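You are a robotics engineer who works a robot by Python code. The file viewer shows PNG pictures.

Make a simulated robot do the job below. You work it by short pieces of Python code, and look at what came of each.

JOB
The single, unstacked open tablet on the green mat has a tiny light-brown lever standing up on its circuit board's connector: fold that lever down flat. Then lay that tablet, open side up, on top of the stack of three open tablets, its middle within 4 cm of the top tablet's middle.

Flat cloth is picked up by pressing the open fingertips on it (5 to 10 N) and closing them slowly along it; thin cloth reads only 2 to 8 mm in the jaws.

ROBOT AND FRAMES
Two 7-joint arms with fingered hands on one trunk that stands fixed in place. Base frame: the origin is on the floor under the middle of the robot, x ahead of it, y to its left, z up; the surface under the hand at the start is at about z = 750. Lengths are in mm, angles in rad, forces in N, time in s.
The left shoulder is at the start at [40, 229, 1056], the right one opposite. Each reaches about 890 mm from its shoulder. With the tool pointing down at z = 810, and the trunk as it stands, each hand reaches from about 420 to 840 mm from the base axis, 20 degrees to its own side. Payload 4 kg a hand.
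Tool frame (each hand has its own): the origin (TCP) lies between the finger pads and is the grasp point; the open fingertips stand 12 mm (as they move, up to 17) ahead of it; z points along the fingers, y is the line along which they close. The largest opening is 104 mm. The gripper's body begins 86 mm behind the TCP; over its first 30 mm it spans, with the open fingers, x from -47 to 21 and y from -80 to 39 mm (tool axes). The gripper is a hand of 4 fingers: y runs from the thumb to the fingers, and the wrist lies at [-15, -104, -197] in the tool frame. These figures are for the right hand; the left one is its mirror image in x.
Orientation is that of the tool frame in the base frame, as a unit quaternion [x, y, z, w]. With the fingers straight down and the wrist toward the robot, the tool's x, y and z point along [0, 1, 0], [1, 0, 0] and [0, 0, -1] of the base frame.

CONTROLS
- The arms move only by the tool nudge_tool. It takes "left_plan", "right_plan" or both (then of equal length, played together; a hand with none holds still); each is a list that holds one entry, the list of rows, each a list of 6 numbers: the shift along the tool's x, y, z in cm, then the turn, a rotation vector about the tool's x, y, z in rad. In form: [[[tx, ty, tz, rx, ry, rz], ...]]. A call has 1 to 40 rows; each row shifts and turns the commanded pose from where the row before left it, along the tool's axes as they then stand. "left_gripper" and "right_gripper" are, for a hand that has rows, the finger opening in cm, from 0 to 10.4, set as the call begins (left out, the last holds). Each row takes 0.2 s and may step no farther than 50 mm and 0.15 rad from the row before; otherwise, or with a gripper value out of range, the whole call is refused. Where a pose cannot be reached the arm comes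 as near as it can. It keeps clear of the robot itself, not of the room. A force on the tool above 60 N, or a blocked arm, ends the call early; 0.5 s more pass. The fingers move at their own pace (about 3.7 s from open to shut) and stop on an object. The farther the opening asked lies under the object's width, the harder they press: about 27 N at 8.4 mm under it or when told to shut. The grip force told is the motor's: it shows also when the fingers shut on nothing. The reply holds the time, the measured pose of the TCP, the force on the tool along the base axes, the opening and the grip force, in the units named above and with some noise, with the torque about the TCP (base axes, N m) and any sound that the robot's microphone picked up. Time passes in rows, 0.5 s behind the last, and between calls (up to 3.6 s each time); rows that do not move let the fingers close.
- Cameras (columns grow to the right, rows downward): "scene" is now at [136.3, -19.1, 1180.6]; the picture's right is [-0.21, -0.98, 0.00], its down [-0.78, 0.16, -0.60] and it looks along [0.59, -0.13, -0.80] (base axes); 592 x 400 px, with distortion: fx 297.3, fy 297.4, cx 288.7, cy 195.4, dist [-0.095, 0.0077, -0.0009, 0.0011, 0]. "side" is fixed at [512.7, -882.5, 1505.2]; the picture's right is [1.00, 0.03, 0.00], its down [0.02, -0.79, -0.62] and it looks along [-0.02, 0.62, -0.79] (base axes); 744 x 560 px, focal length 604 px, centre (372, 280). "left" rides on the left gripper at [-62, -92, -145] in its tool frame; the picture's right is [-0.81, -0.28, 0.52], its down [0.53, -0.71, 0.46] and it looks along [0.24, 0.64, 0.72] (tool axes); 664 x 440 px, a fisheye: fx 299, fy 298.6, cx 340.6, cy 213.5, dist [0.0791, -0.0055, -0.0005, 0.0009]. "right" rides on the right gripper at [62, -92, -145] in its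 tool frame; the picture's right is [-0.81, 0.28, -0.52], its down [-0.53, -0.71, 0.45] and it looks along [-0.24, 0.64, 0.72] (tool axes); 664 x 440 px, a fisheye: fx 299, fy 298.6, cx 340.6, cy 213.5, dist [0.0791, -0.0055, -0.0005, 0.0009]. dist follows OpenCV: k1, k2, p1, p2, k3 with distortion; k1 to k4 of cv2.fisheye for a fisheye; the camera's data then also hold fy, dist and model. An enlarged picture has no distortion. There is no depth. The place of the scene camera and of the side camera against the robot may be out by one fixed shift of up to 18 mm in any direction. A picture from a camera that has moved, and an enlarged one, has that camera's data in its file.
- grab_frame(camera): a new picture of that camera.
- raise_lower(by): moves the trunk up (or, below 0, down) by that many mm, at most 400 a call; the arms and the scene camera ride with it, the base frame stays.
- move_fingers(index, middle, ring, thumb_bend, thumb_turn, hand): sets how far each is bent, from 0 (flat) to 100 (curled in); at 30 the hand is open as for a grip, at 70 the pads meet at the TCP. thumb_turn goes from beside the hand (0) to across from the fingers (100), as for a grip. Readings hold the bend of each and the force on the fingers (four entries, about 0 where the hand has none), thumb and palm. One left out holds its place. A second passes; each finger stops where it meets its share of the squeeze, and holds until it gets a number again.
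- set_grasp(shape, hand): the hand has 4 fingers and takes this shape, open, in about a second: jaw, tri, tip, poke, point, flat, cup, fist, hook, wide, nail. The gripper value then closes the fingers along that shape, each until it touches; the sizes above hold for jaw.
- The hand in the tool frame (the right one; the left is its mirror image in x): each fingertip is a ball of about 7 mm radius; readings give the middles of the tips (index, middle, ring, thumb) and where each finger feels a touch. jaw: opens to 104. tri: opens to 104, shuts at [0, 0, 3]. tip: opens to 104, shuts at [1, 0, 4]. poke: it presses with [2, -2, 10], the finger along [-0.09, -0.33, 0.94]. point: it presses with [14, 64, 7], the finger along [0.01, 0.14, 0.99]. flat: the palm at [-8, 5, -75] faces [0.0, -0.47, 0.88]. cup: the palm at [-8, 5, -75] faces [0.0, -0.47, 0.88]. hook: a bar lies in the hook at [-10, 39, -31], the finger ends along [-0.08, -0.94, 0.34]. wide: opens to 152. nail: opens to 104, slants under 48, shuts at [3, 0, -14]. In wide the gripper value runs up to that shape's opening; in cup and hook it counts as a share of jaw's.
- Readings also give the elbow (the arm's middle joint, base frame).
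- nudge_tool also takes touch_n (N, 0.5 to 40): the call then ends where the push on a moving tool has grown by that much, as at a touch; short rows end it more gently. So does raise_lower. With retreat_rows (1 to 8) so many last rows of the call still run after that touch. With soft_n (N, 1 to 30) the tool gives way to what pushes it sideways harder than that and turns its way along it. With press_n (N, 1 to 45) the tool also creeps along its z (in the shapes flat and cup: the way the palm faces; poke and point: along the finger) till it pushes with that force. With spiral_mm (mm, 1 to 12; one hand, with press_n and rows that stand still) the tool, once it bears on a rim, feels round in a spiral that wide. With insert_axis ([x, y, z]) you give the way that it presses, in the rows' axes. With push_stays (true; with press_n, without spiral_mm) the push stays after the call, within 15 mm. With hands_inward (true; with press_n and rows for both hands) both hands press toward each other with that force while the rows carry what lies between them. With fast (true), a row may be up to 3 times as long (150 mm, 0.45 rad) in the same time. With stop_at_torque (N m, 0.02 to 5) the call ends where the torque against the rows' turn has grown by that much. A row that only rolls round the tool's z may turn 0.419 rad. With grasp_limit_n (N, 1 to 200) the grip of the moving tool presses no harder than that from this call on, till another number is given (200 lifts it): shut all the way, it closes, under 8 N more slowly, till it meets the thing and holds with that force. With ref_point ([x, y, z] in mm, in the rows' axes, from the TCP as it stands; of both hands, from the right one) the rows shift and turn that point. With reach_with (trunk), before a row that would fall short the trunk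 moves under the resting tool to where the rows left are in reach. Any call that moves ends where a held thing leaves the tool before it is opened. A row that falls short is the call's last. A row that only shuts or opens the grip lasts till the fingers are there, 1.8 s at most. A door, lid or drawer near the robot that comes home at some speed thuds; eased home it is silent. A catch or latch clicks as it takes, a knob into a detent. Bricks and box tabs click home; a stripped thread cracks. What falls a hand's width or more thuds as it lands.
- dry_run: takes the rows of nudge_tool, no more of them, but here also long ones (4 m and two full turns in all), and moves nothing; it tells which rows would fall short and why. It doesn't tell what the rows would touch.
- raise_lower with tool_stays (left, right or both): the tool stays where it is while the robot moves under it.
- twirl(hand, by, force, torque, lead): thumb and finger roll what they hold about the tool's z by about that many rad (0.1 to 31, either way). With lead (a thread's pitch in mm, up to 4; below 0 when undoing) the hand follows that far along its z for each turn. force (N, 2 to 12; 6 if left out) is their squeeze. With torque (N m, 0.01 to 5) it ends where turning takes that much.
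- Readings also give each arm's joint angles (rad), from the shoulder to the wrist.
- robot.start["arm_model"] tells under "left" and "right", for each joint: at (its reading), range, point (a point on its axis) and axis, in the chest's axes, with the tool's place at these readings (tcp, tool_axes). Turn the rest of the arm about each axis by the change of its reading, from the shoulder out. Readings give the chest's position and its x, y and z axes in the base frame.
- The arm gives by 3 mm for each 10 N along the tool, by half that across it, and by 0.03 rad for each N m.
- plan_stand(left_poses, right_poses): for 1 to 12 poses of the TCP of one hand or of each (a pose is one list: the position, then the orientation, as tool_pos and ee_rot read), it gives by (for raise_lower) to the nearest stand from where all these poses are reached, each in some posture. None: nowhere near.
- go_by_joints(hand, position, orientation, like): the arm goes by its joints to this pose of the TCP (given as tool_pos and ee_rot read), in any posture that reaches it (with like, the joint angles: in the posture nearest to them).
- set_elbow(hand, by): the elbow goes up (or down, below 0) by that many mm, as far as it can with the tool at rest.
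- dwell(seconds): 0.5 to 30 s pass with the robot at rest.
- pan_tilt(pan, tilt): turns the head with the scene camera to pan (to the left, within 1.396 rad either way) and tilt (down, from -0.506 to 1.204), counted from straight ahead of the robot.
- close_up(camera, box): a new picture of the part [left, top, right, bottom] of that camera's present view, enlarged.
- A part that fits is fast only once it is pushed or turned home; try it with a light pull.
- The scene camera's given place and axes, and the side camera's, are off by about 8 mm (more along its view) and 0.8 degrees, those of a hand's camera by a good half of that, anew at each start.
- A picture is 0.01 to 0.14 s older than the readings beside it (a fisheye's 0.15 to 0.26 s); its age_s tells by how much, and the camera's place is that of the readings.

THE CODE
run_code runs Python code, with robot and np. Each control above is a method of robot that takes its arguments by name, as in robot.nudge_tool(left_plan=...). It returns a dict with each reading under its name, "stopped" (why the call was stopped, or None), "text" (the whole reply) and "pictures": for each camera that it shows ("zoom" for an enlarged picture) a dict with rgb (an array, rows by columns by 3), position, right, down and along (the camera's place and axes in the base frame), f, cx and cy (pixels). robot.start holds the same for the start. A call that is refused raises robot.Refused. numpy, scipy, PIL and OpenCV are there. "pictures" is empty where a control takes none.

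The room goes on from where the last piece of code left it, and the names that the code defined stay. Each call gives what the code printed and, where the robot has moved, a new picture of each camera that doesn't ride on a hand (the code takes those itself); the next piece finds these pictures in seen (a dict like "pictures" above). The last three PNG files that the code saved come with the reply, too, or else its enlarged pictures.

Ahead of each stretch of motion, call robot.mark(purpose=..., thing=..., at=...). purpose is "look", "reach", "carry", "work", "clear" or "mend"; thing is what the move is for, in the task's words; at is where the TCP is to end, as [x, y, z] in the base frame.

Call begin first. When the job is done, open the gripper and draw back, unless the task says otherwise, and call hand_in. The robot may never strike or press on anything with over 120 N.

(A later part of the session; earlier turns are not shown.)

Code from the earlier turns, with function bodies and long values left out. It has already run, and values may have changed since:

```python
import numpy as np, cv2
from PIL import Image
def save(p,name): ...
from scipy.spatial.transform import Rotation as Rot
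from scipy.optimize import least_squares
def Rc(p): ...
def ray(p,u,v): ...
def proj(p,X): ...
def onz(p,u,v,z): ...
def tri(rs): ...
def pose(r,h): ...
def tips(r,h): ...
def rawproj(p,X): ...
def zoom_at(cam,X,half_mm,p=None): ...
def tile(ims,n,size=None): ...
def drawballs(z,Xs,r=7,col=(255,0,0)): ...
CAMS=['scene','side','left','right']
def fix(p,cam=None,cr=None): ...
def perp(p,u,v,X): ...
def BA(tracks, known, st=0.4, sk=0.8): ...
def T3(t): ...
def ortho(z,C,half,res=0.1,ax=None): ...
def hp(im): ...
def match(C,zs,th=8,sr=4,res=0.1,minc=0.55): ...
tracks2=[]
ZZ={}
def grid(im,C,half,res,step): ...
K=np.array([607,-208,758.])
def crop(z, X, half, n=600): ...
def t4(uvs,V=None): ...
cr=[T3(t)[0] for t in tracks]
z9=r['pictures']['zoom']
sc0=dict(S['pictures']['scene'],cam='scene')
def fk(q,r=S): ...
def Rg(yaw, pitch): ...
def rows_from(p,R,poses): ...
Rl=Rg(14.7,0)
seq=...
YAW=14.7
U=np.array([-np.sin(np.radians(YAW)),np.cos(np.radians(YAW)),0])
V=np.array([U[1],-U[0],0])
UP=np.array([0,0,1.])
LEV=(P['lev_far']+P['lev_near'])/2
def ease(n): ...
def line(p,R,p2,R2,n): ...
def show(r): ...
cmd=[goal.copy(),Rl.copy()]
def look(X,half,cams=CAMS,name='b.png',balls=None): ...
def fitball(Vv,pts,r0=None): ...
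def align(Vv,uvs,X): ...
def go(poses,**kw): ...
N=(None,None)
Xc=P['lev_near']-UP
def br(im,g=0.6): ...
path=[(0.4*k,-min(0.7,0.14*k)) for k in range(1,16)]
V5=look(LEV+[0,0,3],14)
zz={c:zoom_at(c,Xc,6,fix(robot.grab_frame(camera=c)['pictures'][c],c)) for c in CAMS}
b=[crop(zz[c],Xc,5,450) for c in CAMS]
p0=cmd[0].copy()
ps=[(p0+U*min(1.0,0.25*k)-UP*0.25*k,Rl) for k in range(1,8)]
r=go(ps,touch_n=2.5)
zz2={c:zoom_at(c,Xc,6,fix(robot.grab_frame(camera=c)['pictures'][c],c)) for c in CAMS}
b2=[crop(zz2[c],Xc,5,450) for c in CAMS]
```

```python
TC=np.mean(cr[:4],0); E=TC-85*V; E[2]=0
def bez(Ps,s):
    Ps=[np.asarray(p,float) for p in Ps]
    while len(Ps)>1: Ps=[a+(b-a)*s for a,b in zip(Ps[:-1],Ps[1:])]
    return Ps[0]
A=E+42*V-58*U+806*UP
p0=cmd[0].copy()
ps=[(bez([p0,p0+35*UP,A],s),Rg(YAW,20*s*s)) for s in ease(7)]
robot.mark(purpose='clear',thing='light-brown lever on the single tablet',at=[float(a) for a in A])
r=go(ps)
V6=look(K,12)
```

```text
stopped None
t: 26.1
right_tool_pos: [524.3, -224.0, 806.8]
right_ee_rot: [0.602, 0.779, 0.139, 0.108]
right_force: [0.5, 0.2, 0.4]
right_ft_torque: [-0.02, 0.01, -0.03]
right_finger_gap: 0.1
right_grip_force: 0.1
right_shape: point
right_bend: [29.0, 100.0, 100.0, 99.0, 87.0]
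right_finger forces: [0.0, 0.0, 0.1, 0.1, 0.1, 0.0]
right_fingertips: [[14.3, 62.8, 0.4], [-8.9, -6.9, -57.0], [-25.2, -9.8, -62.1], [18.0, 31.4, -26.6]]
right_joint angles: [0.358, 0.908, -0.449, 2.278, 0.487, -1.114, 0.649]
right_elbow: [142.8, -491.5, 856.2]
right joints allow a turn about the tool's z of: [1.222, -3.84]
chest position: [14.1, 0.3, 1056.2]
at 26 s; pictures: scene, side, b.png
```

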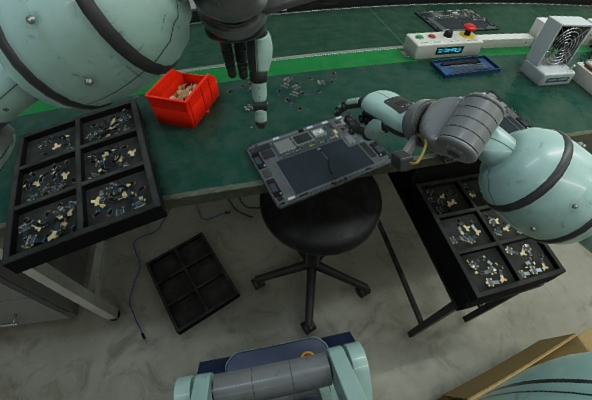

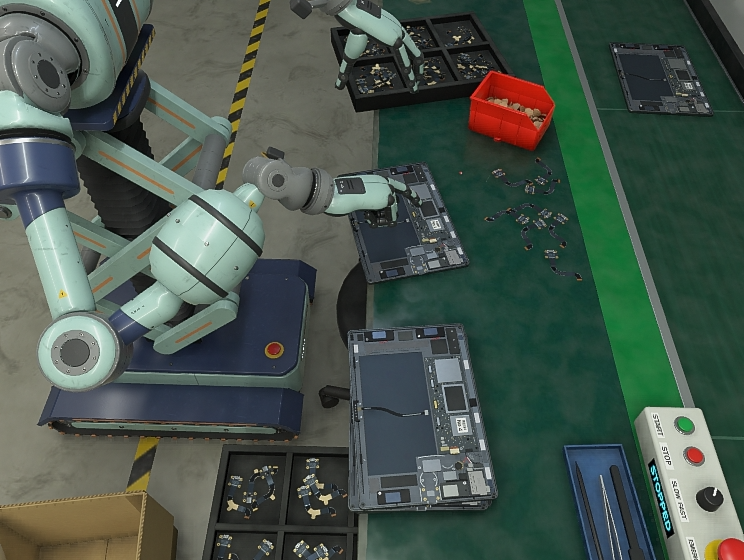

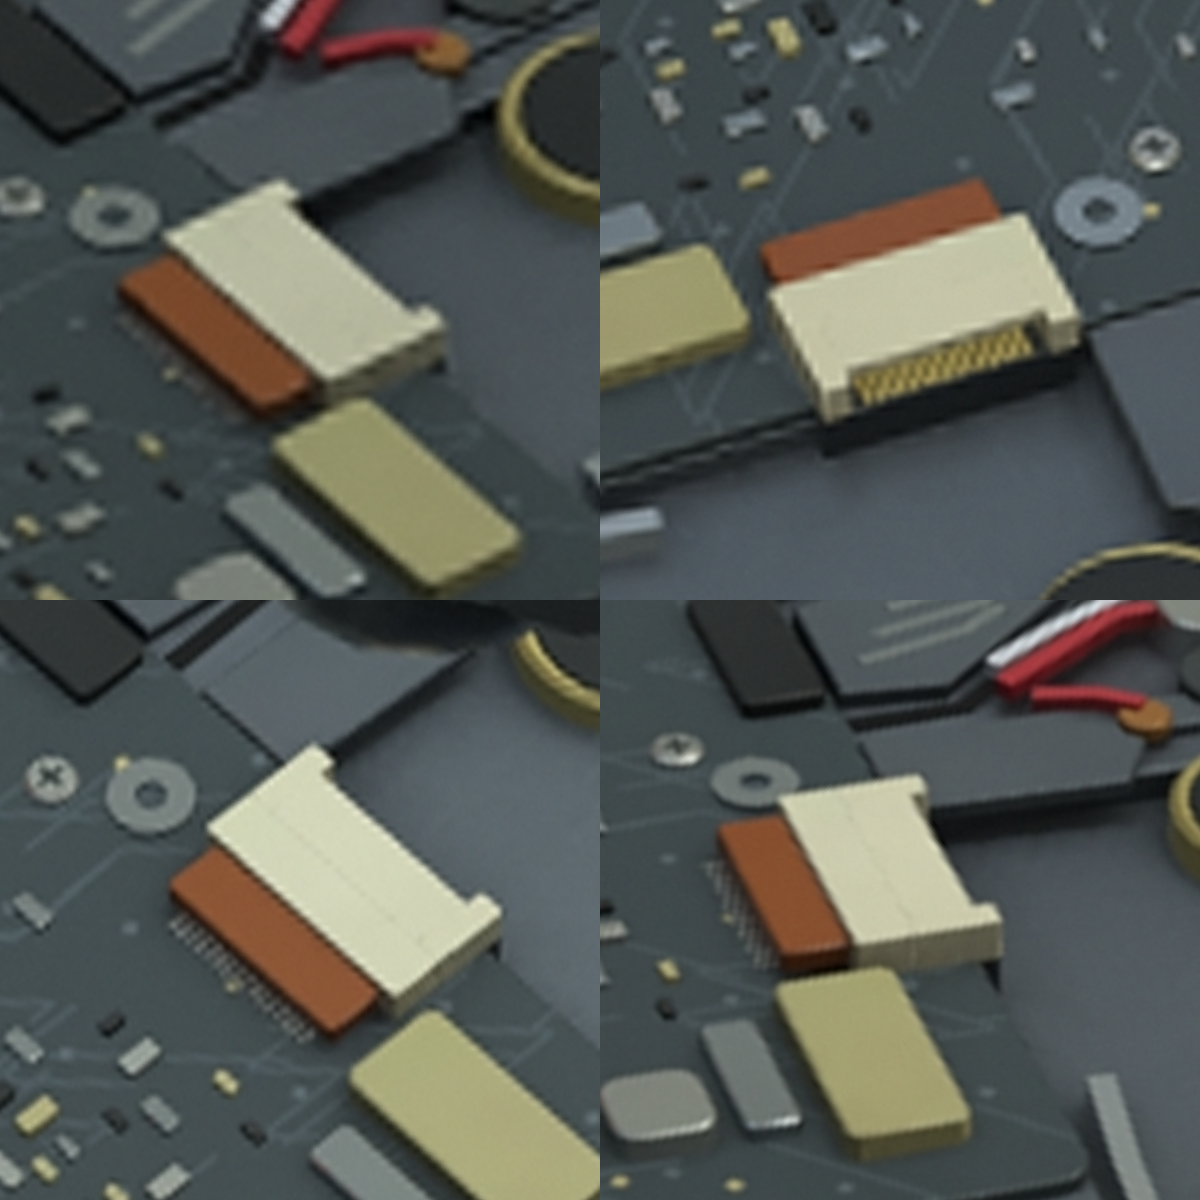

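```python
def und(p,u,v):
    Km=np.array([[p['f'],0,p['cx']],[0,p['fy'],p['cy']],[0,0,1]],float)
    n=cv2.undistortPointsIter(np.array([[[u,v]]],float),Km,np.array(p['dist'],float),None,None,(3,100,1e-8))[0,0]; return p['cx']+p['f']*n[0],p['cy']+p['f']*n[1]
try: print('box',T3([(sc0,*und(sc0,578,332)),(z9,101,440)]))
except Exception as ex: print(ex)
PG=E-26*V+753*UP
def path1(n): return [(bez([A,E-15*V-25*U+812*UP,E-45*V+770*UP,PG],s),Rg(YAW,20+75*s)) for s in ease(n)]
ps=path1(15)
for k,(p,R) in enumerate(ps):
    out=[]
    for op in (104,max(36,104-28*0.2*(k+1))):
        th=p+R@[0,-op/2-7,2 if op>100 else 8]; out.append(np.array([(th-E)@V,th[2]]))
    print(k,p,out,'wrist',p+R@[-15,-104,-197],'cam',p+R@[62,-92,-145])
print(np.abs(np.array(rows_from(*cmd,ps))).max(0))
print(robot.dry_run(right_plan=[rows_from(*cmd,ps+seq[3:])])['text'])
```

```text
box (array([ 150.83, -584.17,  596.67]), [23.869709122244046, 23.86970912224414])
0 [ 522.78 -223.02  806.21] [array([-14.55, 783.24]), array([ -9.79, 778.64])] wrist [ 364.49 -280.05  952.98] cam [ 373.78 -198.01  908.71]
1 [ 516.13 -221.15  806.54] [array([-19.36, 781.05]), array([-11.82, 777.8 ])] wrist [ 351.37 -279.88  945.3 ] cam [ 362.63 -197.32  902.47]
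2 [ 506.32 -218.28  806.4 ] [array([-26.14, 777.11]), array([-15.91, 775.72])] wrist [ 332.27 -279.45  932.15] cam [ 346.45 -196.12  891.75]
3 [ 494.51 -214.64  805.12] [array([-33.68, 771.18]), array([-21.03, 772.28])] wrist [ 309.88 -278.58  913.17] cam [ 327.57 -194.34  876.2 ]
4 [ 481.92 -210.47  802.26] [array([-40.8 , 763.23]), array([-26.17, 767.49])] wrist [ 286.97 -277.12  888.32] cam [ 308.35 -191.91  855.78]
5 [ 469.7  -206.05  797.68] [array([-46.44, 753.57]), array([-30.5, 761.6])] wrist [ 266.14 -274.96  858.22] cam [ 291.03 -188.83  831.05]
6 [ 458.88 -201.64  791.59] [array([-49.82, 742.82]), array([-33.39, 755.08])] wrist [ 249.53 -272.07  824.18] cam [ 277.42 -185.15  803.12]
7 [ 450.21 -197.5   784.49] [array([-50.51, 731.8 ]), array([-34.48, 748.56])] wrist [ 238.57 -268.53  788.09] cam [ 268.71 -181.01  773.59]
8 [ 444.15 -193.82  777.06] [array([-48.48, 721.4 ]), array([-33.69, 742.67])] wrist [ 233.84 -264.5   752.11] cam [ 265.36 -176.63  744.31]
9 [ 440.79 -190.77  769.99] [array([-44.06, 712.36]), array([-31.27, 737.98])] wrist [ 234.98 -260.27  718.42] cam [ 267.04 -172.25  717.07]
10 [ 439.85 -188.4   763.86] [array([-37.98, 705.17]), array([-27.68, 734.81])] wrist [ 240.76 -256.14  688.86] cam [ 272.66 -168.16  693.36]
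11 [ 440.68 -186.71  759.03] [array([-31.25, 700.01]), array([-23.61, 733.27])] wrist [ 249.25 -252.44  664.78] cam [ 280.51 -164.63  674.23]
12 [ 442.4  -185.62  755.65] [array([-25.03, 696.71]), array([-19.84, 730.84])] wrist [ 258.08 -249.48  647.02] cam [ 288.55 -161.88  660.24]
13 [ 444.02 -185.03  753.66] [array([-20.55, 694.95]), array([-16.96, 729.29])] wrist [ 264.84 -247.54  636.03] cam [ 294.66 -160.11  651.66]
14 [ 444.7  -184.84  753.  ] [array([-18.87, 694.4 ]), array([-15.85, 728.79])] wrist [ 267.44 -246.85  632.23] cam [ 297.   -159.49  648.71]
[0.74 1.12 0.38 0.13 0.   0.  ]
every row is in reach
right fingertips at the last pose, as now bent (base frame): [[402.0, -522.0, 838.0], [355.0, -549.0, 763.0], [352.0, -566.0, 759.0], [378.0, -520.0, 804.0]]
at 26 s; pictures: scene, side
```

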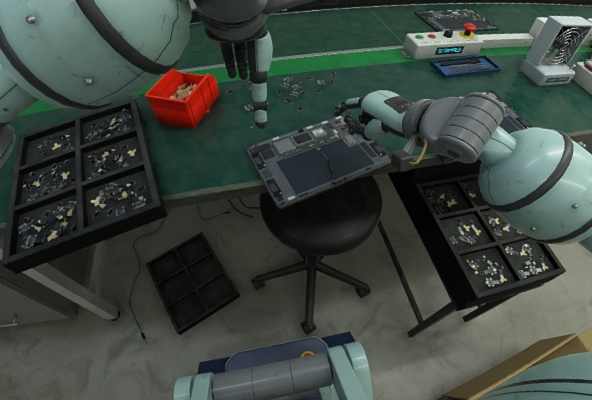

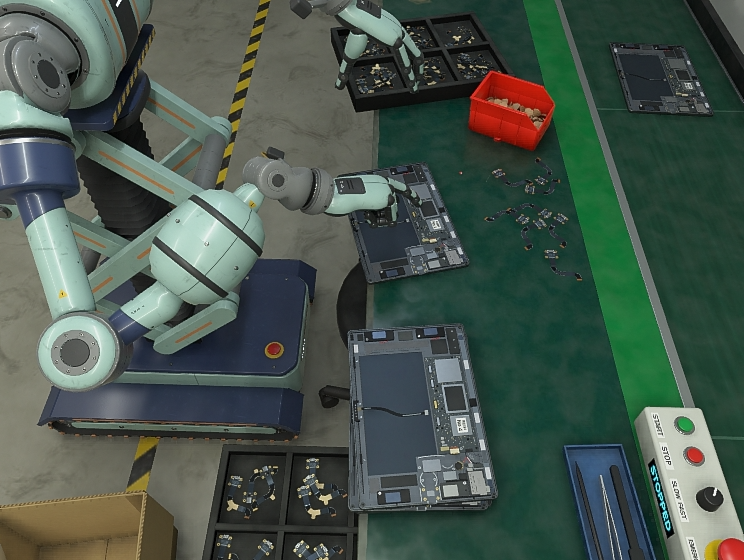

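```python
zb1=robot.close_up(camera='scene',box=[420,300,592,400])['pictures']['zoom']; zb1['cam']='scene'; save(zb1,'a.png')
zb2=robot.close_up(camera='side',box=[0,400,240,560])['pictures']['zoom']; zb2['cam']='side'; save(zb2,'b.png')
Image.fromarray(np.vstack([robot.grab_frame(camera=c)['pictures'][c]['rgb'] for c in ('left','right')])).save('c.png')
```

```text
at 26 s; pictures: a.png, b.png, c.png
```

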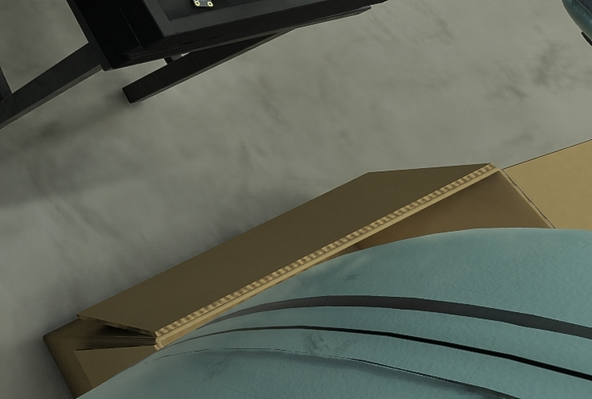

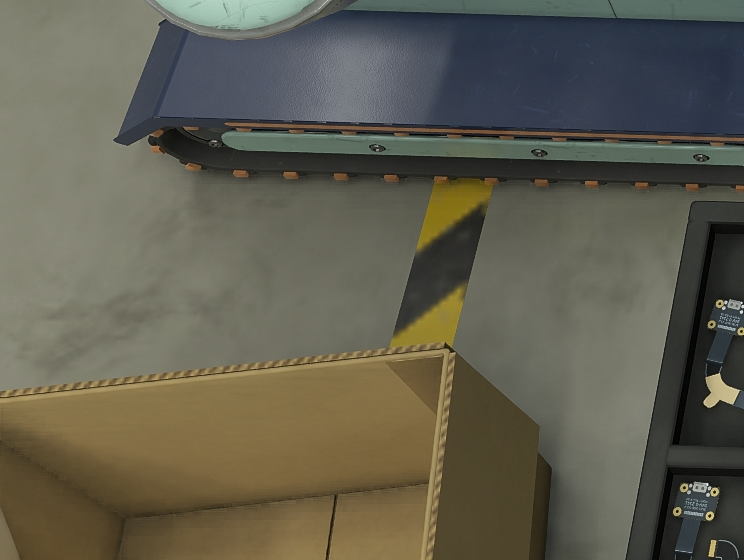

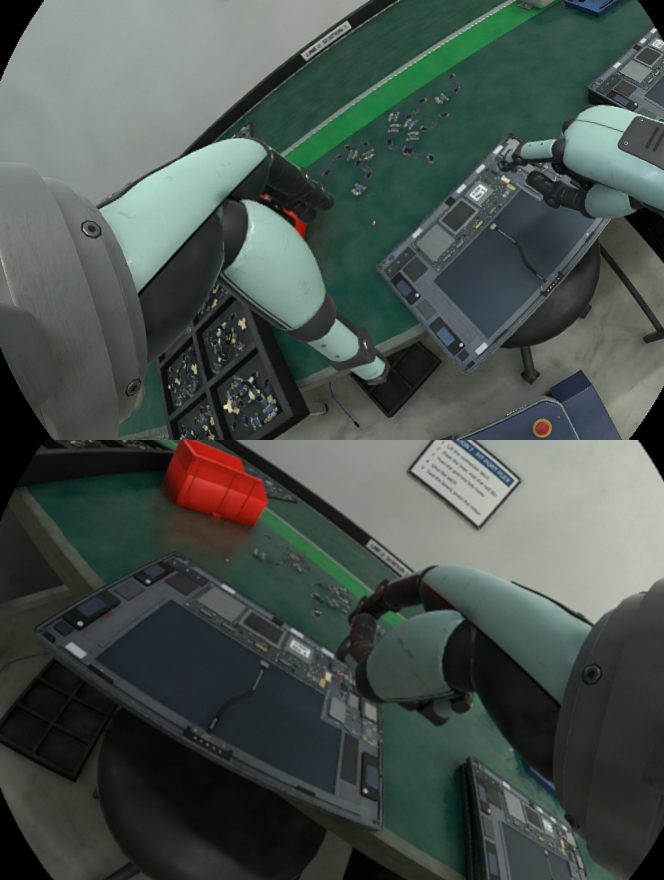

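```python
Xb,e=T3([(zb1,156,333),(zb2,449,344)]); print(Xb,e)
assert Xb[2]<540 and e[0]<8
robot.mark(purpose='reach',thing='single open tablet',at=[float(a) for a in PG])
r=robot.set_grasp(shape='tri',hand='right'); show(r)
r=go(path1(15),right_gripper=3.0); print(tips(r,'right'))
V7=look(E-15*V+753*UP,55,balls=tips(r,'right'))
```

```text
[  55.59 -473.82  278.32] [1.2268544038384646, 1.2268544038384523]
stopped None
t: 27.0
right_tool_pos: [524.2, -223.5, 806.7]
right_ee_rot: [0.603, 0.778, 0.139, 0.107]
right_force: [-0.1, -0.9, 0.2]
right_ft_torque: [-0.01, 0.05, -0.02]
right_finger_gap: 98.5
right_grip_force: 0.0
right_shape: tri
right_bend: [30.0, 32.0, 96.0, 32.0, 97.0]
right_finger forces: [0.0, 0.0, 0.0, 0.0, 0.1, 0.0]
right_fingertips: [[8.8, 58.9, 2.5], [-9.3, 56.1, 5.9], [-25.4, -8.2, -57.4], [0.9, -55.9, 3.0]]
right_joint angles: [0.36, 0.908, -0.45, 2.278, 0.489, -1.115, 0.649]
right_elbow: [142.8, -491.5, 856.2]
chest position: [14.1, 0.3, 1056.2]
stopped None
t: 30.5
right_tool_pos: [444.7, -186.3, 753.4]
right_ee_rot: [0.411, 0.533, 0.585, 0.451]
right_force: [-0.4, 0.2, -0.4]
right_ft_torque: [-0.01, -0.05, -0.01]
right_finger_gap: 30.7
right_grip_force: 0.1
right_shape: tri
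right_bend: [59.0, 59.0, 95.0, 58.0, 100.0]
right_finger forces: [0.0, 0.0, 0.0, 0.0, 0.0, 0.0]
right_fingertips: [[8.8, 21.9, 4.2], [-9.4, 22.4, 3.8], [-24.8, -7.1, -56.8], [0.4, -22.8, 4.0]]
right_joint angles: [-0.337, 0.024, 0.033, 1.724, -0.223, 0.972, 0.344]
right_elbow: [-42.6, -237.3, 721.1]
right joints allow a turn about the tool's z of: [0.0, -2.967]
chest position: [13.9, 0.2, 1056.4]
[[ 444.54 -177.24  775.6 ]
 [ 448.74 -194.96  776.05]
 [ 396.95 -224.5   741.06]
 [ 450.49 -184.36  731.07]]
at 31 s; pictures: scene, side, b.png
```

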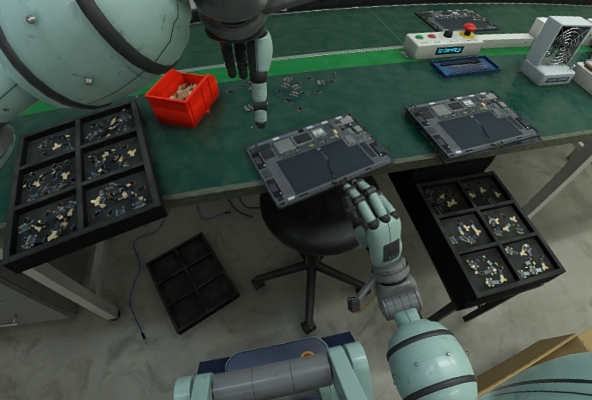

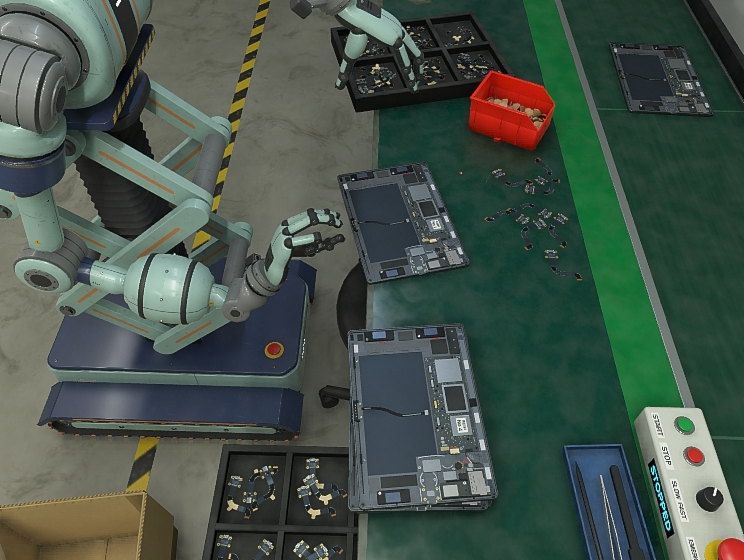

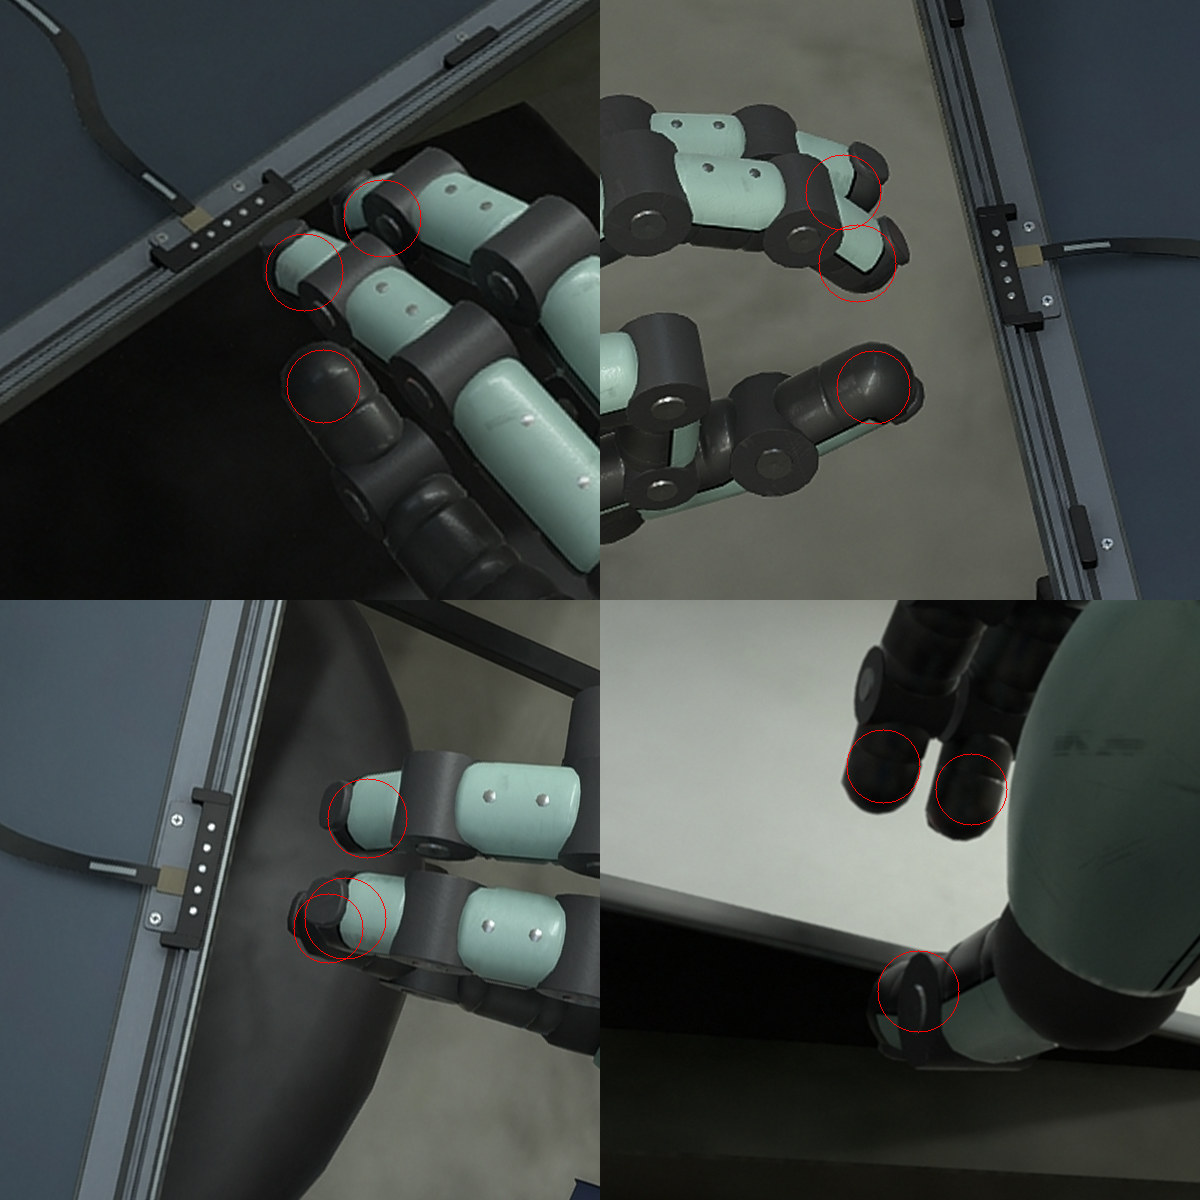

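```python
def onU(p,u,v,Uv,Ua=None,Ea=None):
    Ua=U if Ua is None else Ua; Ea=E if Ea is None else Ea
    o,d=ray(p,u%600,v%600); return o+d*(Uv-(o-Ea)@Ua)/(d@Ua)
def loc(X): X=np.asarray(X); return np.array([(X-E)@V,(X-E)@U,X[2]])
for t in tips(r,'right'): print('read',loc(t))
X,e=t4([(322,381),(876,383),N,N],V7); print('thumb',loc(X),e)
X,e=t4([(395,225),N,(432,849),N],V7); print('mid DIP left cap',loc(X),e)
X,e=t4([(366,205),(860,255),N,(963,803)],V7); print('mid ball',loc(X),e)
for nm,uv,uu in (('midball',(860,255),-11),('midDIP',(803,240),-18.5),('midPIP',(648,222),-19.5),('thball',(876,383),-1),('thIP',(773,463),-9.5),('thnail',(924,398),-1)):
    print(nm,loc(onU(V7['side'],*uv,uu)))
for uv in ((977,250),(915,20),(1045,580)): print('edge',loc(onz(V7['side'],uv[0]-600,uv[1],756)))
print('screws',loc(t4([(163,237),(1028,227),N,N],V7)[0]),loc(t4([(238,186),(1047,300),N,N],V7)[0]),'pogo',loc(t4([(227,223),(1003,264),N,N],V7)[0]),'cable',loc(t4([(158,186),(1088,246),N,N],V7)[0]))
print('overhang',(501-E[0])/V[0])
```

```text
read [-24.22   7.38 775.6 ]
read [-24.66 -10.82 776.05]
read [-82.25 -26.25 741.06]
read [-20.27  -1.01 731.07]
thumb [-19.8   -1.11 732.25] [0.1103120240996288, 0.11031202409957452]
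mid DIP left cap [-36.3   -2.83 790.86] [0.22941618652744158, 0.2294161865275132]
mid ball [-22.07 -10.16 776.2 ] [1.2344174067163525, 1.9239550239867893, 1.4014244075620275]
midball [-24.08 -11.   778.15]
midDIP [-35.36 -18.5  791.83]
midPIP [-62.62 -19.5  802.16]
thball [-19.69  -1.   732.2 ]
thIP [-40.48  -9.5  723.13]
thnail [-10.62  -1.   726.35]
edge [  0.59   7.3  756.  ]
edge [ -0.6   68.86 756.  ]
edge [ -1.46 -72.61 756.  ]
screws [ 10.78  10.75 756.83] [ 10.88  -7.82 756.73] pogo [  4.25   0.7  758.55] cable [ 20.6    3.62 757.37]
overhang 32.20865648576017
at 31 s; pictures: none, as the robot has not moved
```

```python
PIT=113
G=E+10.2*V+3.3*U+752.4*UP; RG=Rg(YAW,PIT)
ps=line(cmd[0],cmd[1],G,RG,10)
rest=[(G+50*UP,RG),(np.array([458,-529,805.]),Rg(6,PIT)),(np.array([458,-529,775.]),Rg(6,PIT)),(np.array([458,-529,775.]),Rg(6,PIT+10)),(np.array([420,-533,775.]),Rg(6,PIT))]
d=robot.dry_run(right_plan=[rows_from(*cmd,ps+rest)]); print(d['text'])
if d['text'].startswith('every row'):
    robot.mark(purpose='reach',thing='single open tablet',at=[float(a) for a in G])
    r=go(ps,right_gripper=1.6,touch_n=2.5)
    for t in tips(r,'right'): print('read',loc(t))
    V8=look(E+10*V+753*UP,40,balls=tips(r,'right'))
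```

```text
every row is in reach
right fingertips at the last pose, as now bent (base frame): [[413.0, -524.0, 795.0], [415.0, -542.0, 795.0], [374.0, -562.0, 745.0], [431.0, -531.0, 754.0]]
stopped None
t: 32.9
right_tool_pos: [477.4, -171.3, 753.1]
right_ee_rot: [0.335, 0.435, 0.661, 0.511]
right_force: [0.2, -0.6, 0.3]
right_ft_torque: [-0.01, -0.03, -0.02]
right_finger_gap: 15.4
right_grip_force: 0.0
right_shape: tri
right_bend: [64.0, 64.0, 95.0, 64.0, 100.0]
right_finger forces: [0.0, 0.1, 0.1, 0.0, 0.1, 0.0]
right_fingertips: [[8.9, 15.0, 3.0], [-8.6, 14.0, 4.2], [-25.0, -6.5, -55.3], [-0.4, -15.9, 2.5]]
right_joint angles: [-0.045, 0.143, -0.22, 1.318, 0.096, 1.395, 0.07]
right_elbow: [52.6, -272.8, 716.5]
right joints allow a turn about the tool's z of: [0.175, -5.236]
chest position: [13.9, 0.3, 1056.2]
read [  5.88  13.72 768.04]
read [  7.36  -3.78 767.63]
read [-39.13 -20.21 725.23]
read [ 17.67   4.37 739.5 ]
at 33 s; pictures: scene, side, b.png
```

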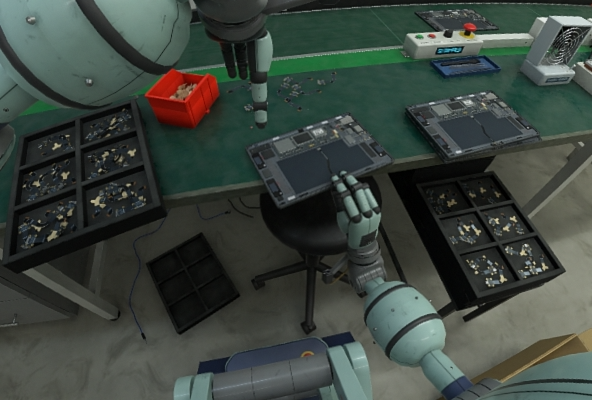

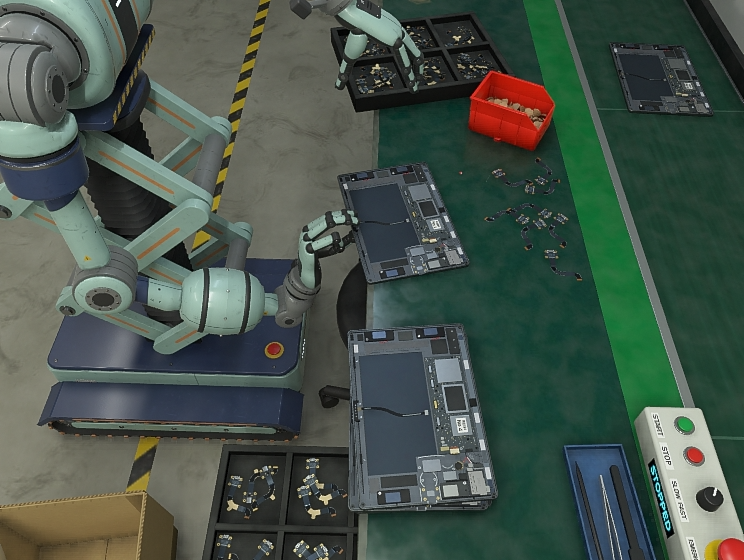

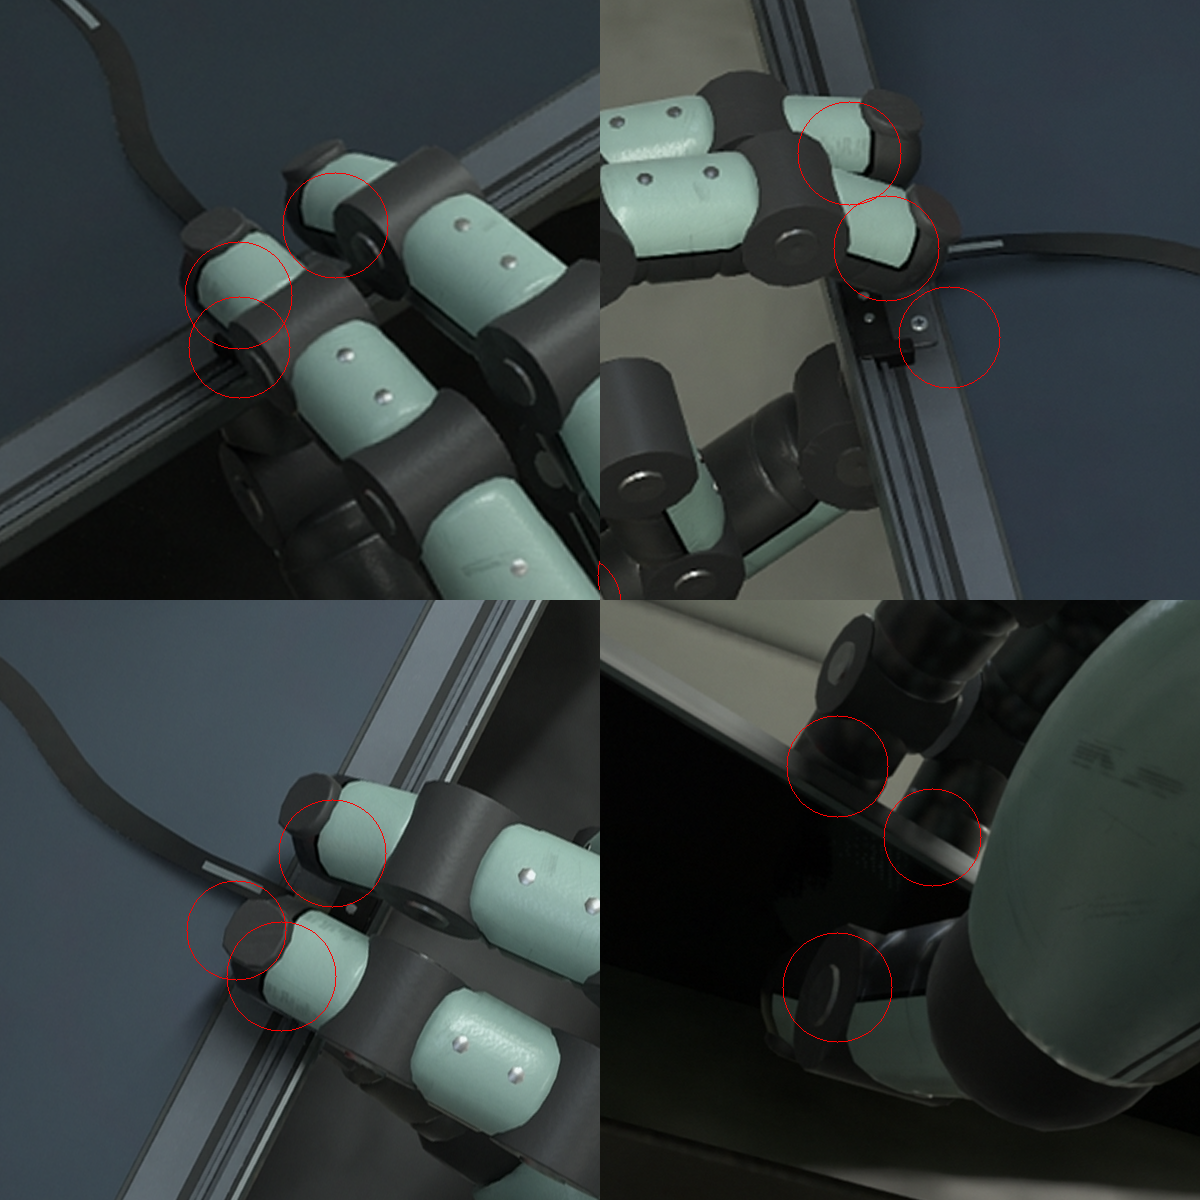

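```python
G2=cmd[0]+2.2*V-2.0*U+0.6*UP
robot.mark(purpose='reach',thing='single open tablet',at=[float(a) for a in G2])
r=go(line(cmd[0],RG,G2,RG,3),touch_n=2.5)
r=go([(cmd[0],RG)]*4,right_gripper=0)
for t in tips(r,'right'): print('read',loc(t))
V9=look(E+10*V+753*UP,40)
```

```text
stopped None
t: 33.9
right_tool_pos: [481.0, -172.6, 752.9]
right_ee_rot: [0.335, 0.435, 0.661, 0.511]
right_force: [-0.2, -0.3, -0.3]
right_ft_torque: [-0.01, 0.03, 0.0]
right_finger_gap: 15.4
right_grip_force: 0.1
right_shape: tri
right_bend: [64.0, 64.0, 95.0, 64.0, 100.0]
right_finger forces: [0.0, 0.1, 0.0, 0.0, 0.1, 0.0]
right_fingertips: [[8.9, 15.0, 3.0], [-8.6, 14.0, 4.2], [-25.0, -6.5, -55.3], [-0.4, -15.9, 2.5]]
right_joint angles: [-0.023, 0.194, -0.293, 1.309, 0.175, 1.401, 0.016]
right_elbow: [61.9, -287.4, 718.4]
right joints allow a turn about the tool's z of: [0.175, -5.236]
chest position: [14.0, 0.2, 1056.8]
stopped None
t: 36.3
right_tool_pos: [482.7, -172.4, 754.2]
right_ee_rot: [0.336, 0.438, 0.66, 0.509]
right_force: [-0.3, -0.4, 0.3]
right_mean force: [-0.11, 0.02, 0.09]
right_ft_torque: [-0.1, 0.19, -0.03]
right_finger_gap: 0.4
right_grip_force: 27.1
right_shape: tri
right_bend: [71.0, 71.0, 100.0, 69.0, 100.0]
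right_finger forces: [15.4, 12.2, 0.0, 0.0, 27.4, 0.0]
right_fingertips: [[7.0, 5.2, 3.3], [-8.1, 4.9, 4.1], [-24.3, -4.6, -64.5], [-1.2, -7.2, 1.8]]
right_touch: [[6.8, 5.7, -4.5], [-7.9, 2.1, 1.6], -, [-0.7, -2.9, 3.0]]
right_joint angles: [-0.028, 0.194, -0.291, 1.318, 0.175, 1.391, 0.016]
right_elbow: [59.7, -286.8, 712.8]
right joints allow a turn about the tool's z of: [0.175, -5.236]
chest position: [14.3, 0.3, 1056.7]
read [ 14.91   9.4  760.26]
read [ 15.79  -5.7  760.33]
read [-43.63 -22.09 724.86]
read [ 18.38   1.18 748.28]
at 36 s; pictures: scene, side, b.png
```

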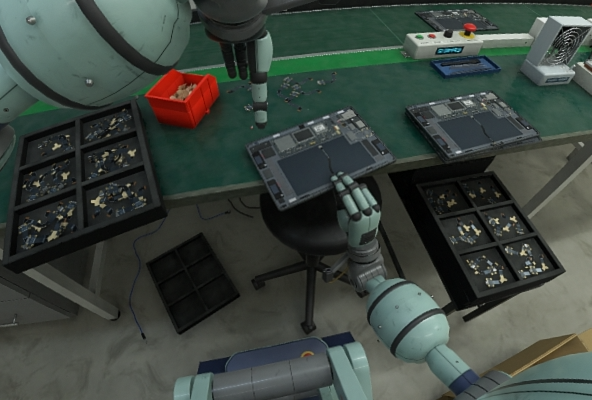

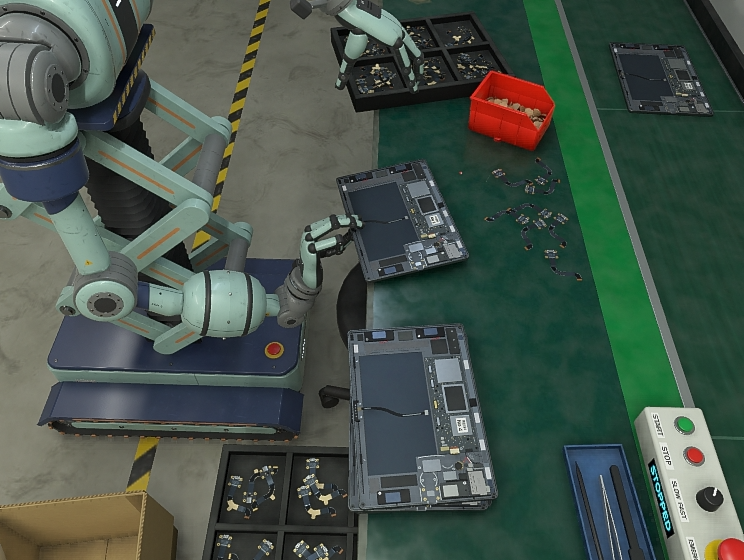

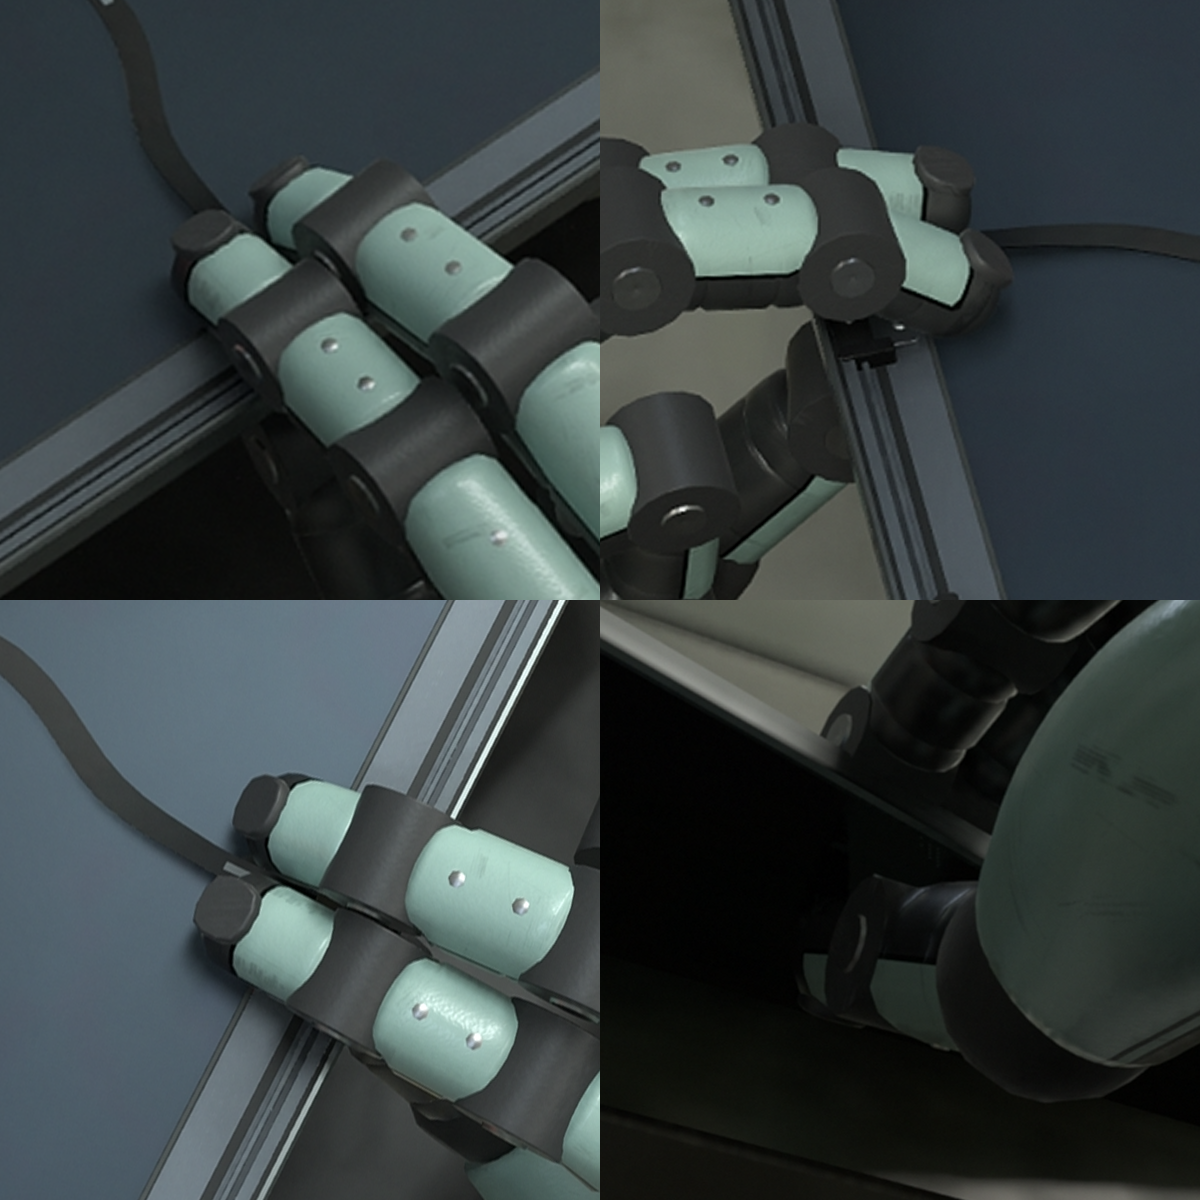

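```python
FE={n:T3(t)[0] for n,t in tracks2 if n in('label','gold','plug','wNL','spk','wF','sim')}
TC0=np.array([TC[0],TC[1],754.6])
def track(Rt,t,cams=('side','scene'),srs=(14,4,2),verbose=True):
    Rt=Rt.copy(); t=np.array(t,float)
    ps={c:fix(robot.grab_frame(camera=c)['pictures'][c],c) for c in cams}
    zs={}
    for n,X in FE.items():
        for c in cams:
            Y=t+Rt@(X-TC0); u,v=rawproj(ps[c],Y)[0]; H,W=ps[c]['rgb'].shape[:2]
            if 8<u<W-8 and 8<v<H-8: zs[n,c]=zoom_at(c,Y,40,ps[c])
    res=0.15; th=9
    for sr in srs:
        obs=[]
        for (n,c),z in zs.items():
            zr_=[q for q in ZZ[n] if q['cam']==c][0]
            k=int(sr/res); T=hp(ortho(zr_,FE[n],th+sr,res))[k:-k,k:-k]
            ax=(Rt@[0,-1.,0],Rt@[-1.,0,0]); Y=t+Rt@(FE[n]-TC0)
            m=cv2.matchTemplate(hp(ortho(z,Y,th+sr,res,ax)),T,cv2.TM_CCOEFF_NORMED); _,mx,_,l=cv2.minMaxLoc(m)
            if mx>0.55:
                q=fix(z); obs.append((n,c,mx,ray(q,*proj(q,Y+ax[0]*(l[0]-k)*res+ax[1]*(l[1]-k)*res))))
        def f(x):
            R2=Rot.from_rotvec(x[3:]).as_matrix()@Rt
            return np.concatenate([np.cross(t+x[:3]+R2@(FE[n]-TC0)-o,d) for n,c,mx,(o,d) in obs]+[x[:3]*0.002,x[3:]*0.2])
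        s=least_squares(f,np.zeros(6),loss='soft_l1',f_scale=0.3); t=t+s.x[:3]; Rt=Rot.from_rotvec(s.x[3:]).as_matrix()@Rt
    e=np.linalg.norm(s.fun[:-6].reshape(-1,3),axis=1)
    Vn,Un=Rt@V,Rt@U
    if verbose: print('n',[(o[0],o[1][:2]) for o in obs],'err',e); print('centre',t,'yaw %.1f far-up %.1f left-up %.1f'%(np.degrees(np.arctan2(Vn[1],Vn[0])),np.degrees(np.arcsin(Vn[2])),np.degrees(np.arcsin(Un[2]))))
    return Rt,t
def corners(Rt,t): return np.array([t+Rt@(a*85*V+b*127.5*U-3.6*UP) for a,b in((1,1),(1,-1),(-1,-1),(-1,1))])
Rg0=Rot.from_rotvec(-U*np.radians(5)).as_matrix()
Rt1,t1=track(Rg0,TC0+5*UP); print(corners(Rt1,t1))
save(robot.close_up(camera='scene',box=[235,90,415,225])['pictures']['zoom'],'a.png')
```

```text
n [('label', 'si'), ('label', 'sc'), ('gold', 'si'), ('gold', 'sc'), ('plug', 'si'), ('plug', 'sc'), ('wNL', 'si'), ('wNL', 'sc'), ('spk', 'si'), ('spk', 'sc'), ('wF', 'si'), ('wF', 'sc'), ('sim', 'si'), ('sim', 'sc')] err [0.27 0.38 0.41 0.34 0.28 0.17 0.02 0.05 0.08 0.18 0.18 0.43 0.39 0.33]
centre [ 549.66 -157.95  761.78] yaw 14.8 far-up 4.6 left-up -2.6
[[ 599.8   -13.12  759.21]
 [ 663.99 -259.64  770.91]
 [ 500.17 -302.94  757.18]
 [ 435.98  -56.43  745.48]]
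at 36 s; pictures: a.png
```

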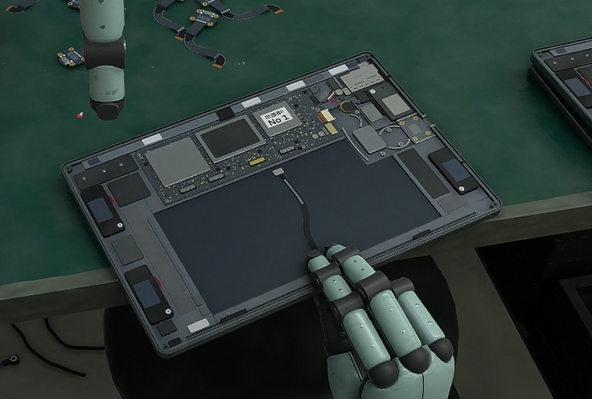

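```python
L1=cmd[0]+24*UP-1.0*V
robot.mark(purpose='carry',thing='single open tablet',at=[float(a) for a in L1])
r=go(line(cmd[0],RG,L1,RG,7)+[(L1,RG)]*2)
Rt2,t2=track(Rt1,t1+22*UP); print(corners(Rt2,t2))
save(robot.close_up(camera='scene',box=[235,80,425,225])['pictures']['zoom'],'a.png')
```

```text
stopped None
t: 38.3
right_tool_pos: [480.9, -173.7, 777.5]
right_ee_rot: [0.337, 0.435, 0.662, 0.509]
right_force: [1.0, 0.9, -2.8]
right_mean force: [0.18, 0.26, -3.18]
right_ft_torque: [-0.06, 0.16, -0.06]
right_finger_gap: 0.7
right_grip_force: 27.1
right_shape: tri
right_bend: [71.0, 70.0, 100.0, 69.0, 100.0]
right_finger forces: [11.6, 14.5, 0.0, 0.0, 28.2, 0.0]
right_fingertips: [[8.7, 5.1, 2.9], [-8.8, 5.5, 4.3], [-24.7, -4.8, -64.7], [-1.9, -5.9, 0.8]]
right_touch: [[8.8, 7.4, -7.2], [-10.5, 2.2, 1.5], -, [-1.0, -2.4, 4.1]]
right_joint angles: [-0.045, 0.239, -0.323, 1.428, 0.23, 1.321, -0.026]
right_elbow: [53.0, -301.7, 718.8]
right joints allow a turn about the tool's z of: [0.349, -5.236]
chest position: [14.2, 0.3, 1056.3]
n [('label', 'si'), ('label', 'sc'), ('gold', 'si'), ('gold', 'sc'), ('plug', 'si'), ('plug', 'sc'), ('wNL', 'si'), ('wNL', 'sc'), ('spk', 'sc'), ('wF', 'si'), ('wF', 'sc'), ('sim', 'si'), ('sim', 'sc')] err [0.18 0.15 0.49 0.14 0.15 0.04 0.34 0.35 0.2  0.37 0.19 0.26 0.43]
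centre [ 546.39 -153.94  786.62] yaw 20.5 far-up 4.7 left-up -7.3
[[ 583.08   -5.66  773.9 ]
 [ 669.24 -243.46  806.29]
 [ 510.58 -302.87  792.22]
 [ 424.42  -65.06  759.82]]
at 38 s; pictures: scene, side, a.png
```

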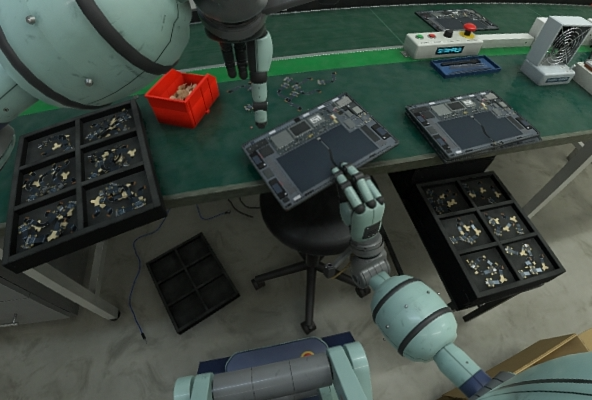

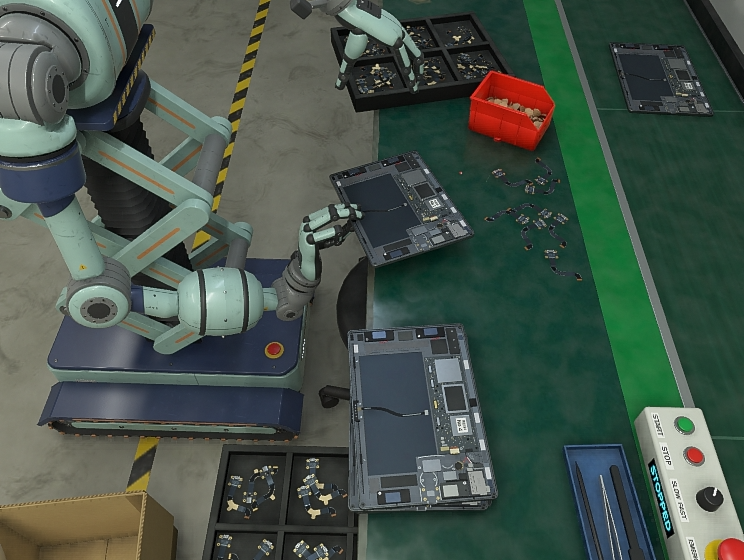

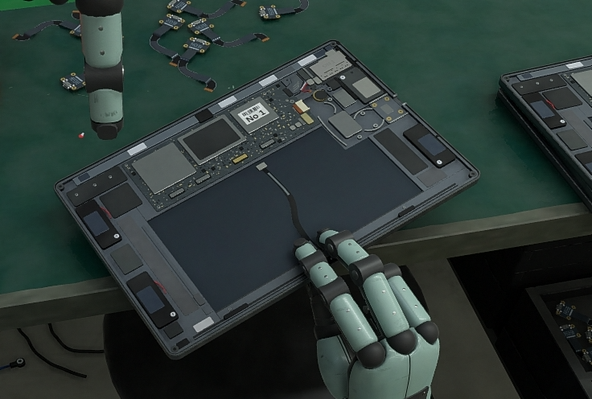

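```python
Rt3,t3=track(Rt2,t2,srs=(4,2))
zs_=robot.close_up(camera='side',box=[325,370,400,450])['pictures']['zoom']; zs_['cam']='side'
C3=np.array([492,-525,765.]); a=grid(ortho(zs_,C3,45,0.15),C3,45,0.15,10)
zc_=zoom_at('scene',C3,70,fix(robot.grab_frame(camera='scene')['pictures']['scene'],'scene'))
Image.fromarray(tile([br(a),br(crop(zc_,C3,50)['rgb'])],2)).save('a.png')
V10=look(pose(r,'right')[0],40)
Image.fromarray(br(tile([V10[c]['rgb'] for c in CAMS],2),0.7)).save('b.png')
for t in tips(r,'right'): w=Rt3.T@(t+[1,0,1]-t3); print(w@V+85,w@U,w[2])
```

```text
n [('label', 'si'), ('label', 'sc'), ('gold', 'si'), ('gold', 'sc'), ('plug', 'si'), ('plug', 'sc'), ('wNL', 'si'), ('wNL', 'sc'), ('spk', 'si'), ('spk', 'sc'), ('wF', 'si'), ('wF', 'sc'), ('sim', 'si'), ('sim', 'sc')] err [0.19 0.1  0.37 0.27 0.09 0.1  0.17 0.42 0.12 0.21 0.14 0.19 0.28 0.49]
centre [ 546.53 -153.97  786.54] yaw 20.4 far-up 4.5 left-up -7.5
19.08005674493819 12.117671191178744 4.642986356012742
18.55063234730416 -5.379068160571633 3.2451945746305544
-44.75630046249421 -10.983673361727709 -29.629121520991095
19.571560308246006 2.9075356975377256 -7.714271771744759
at 38 s; pictures: a.png, b.png
```

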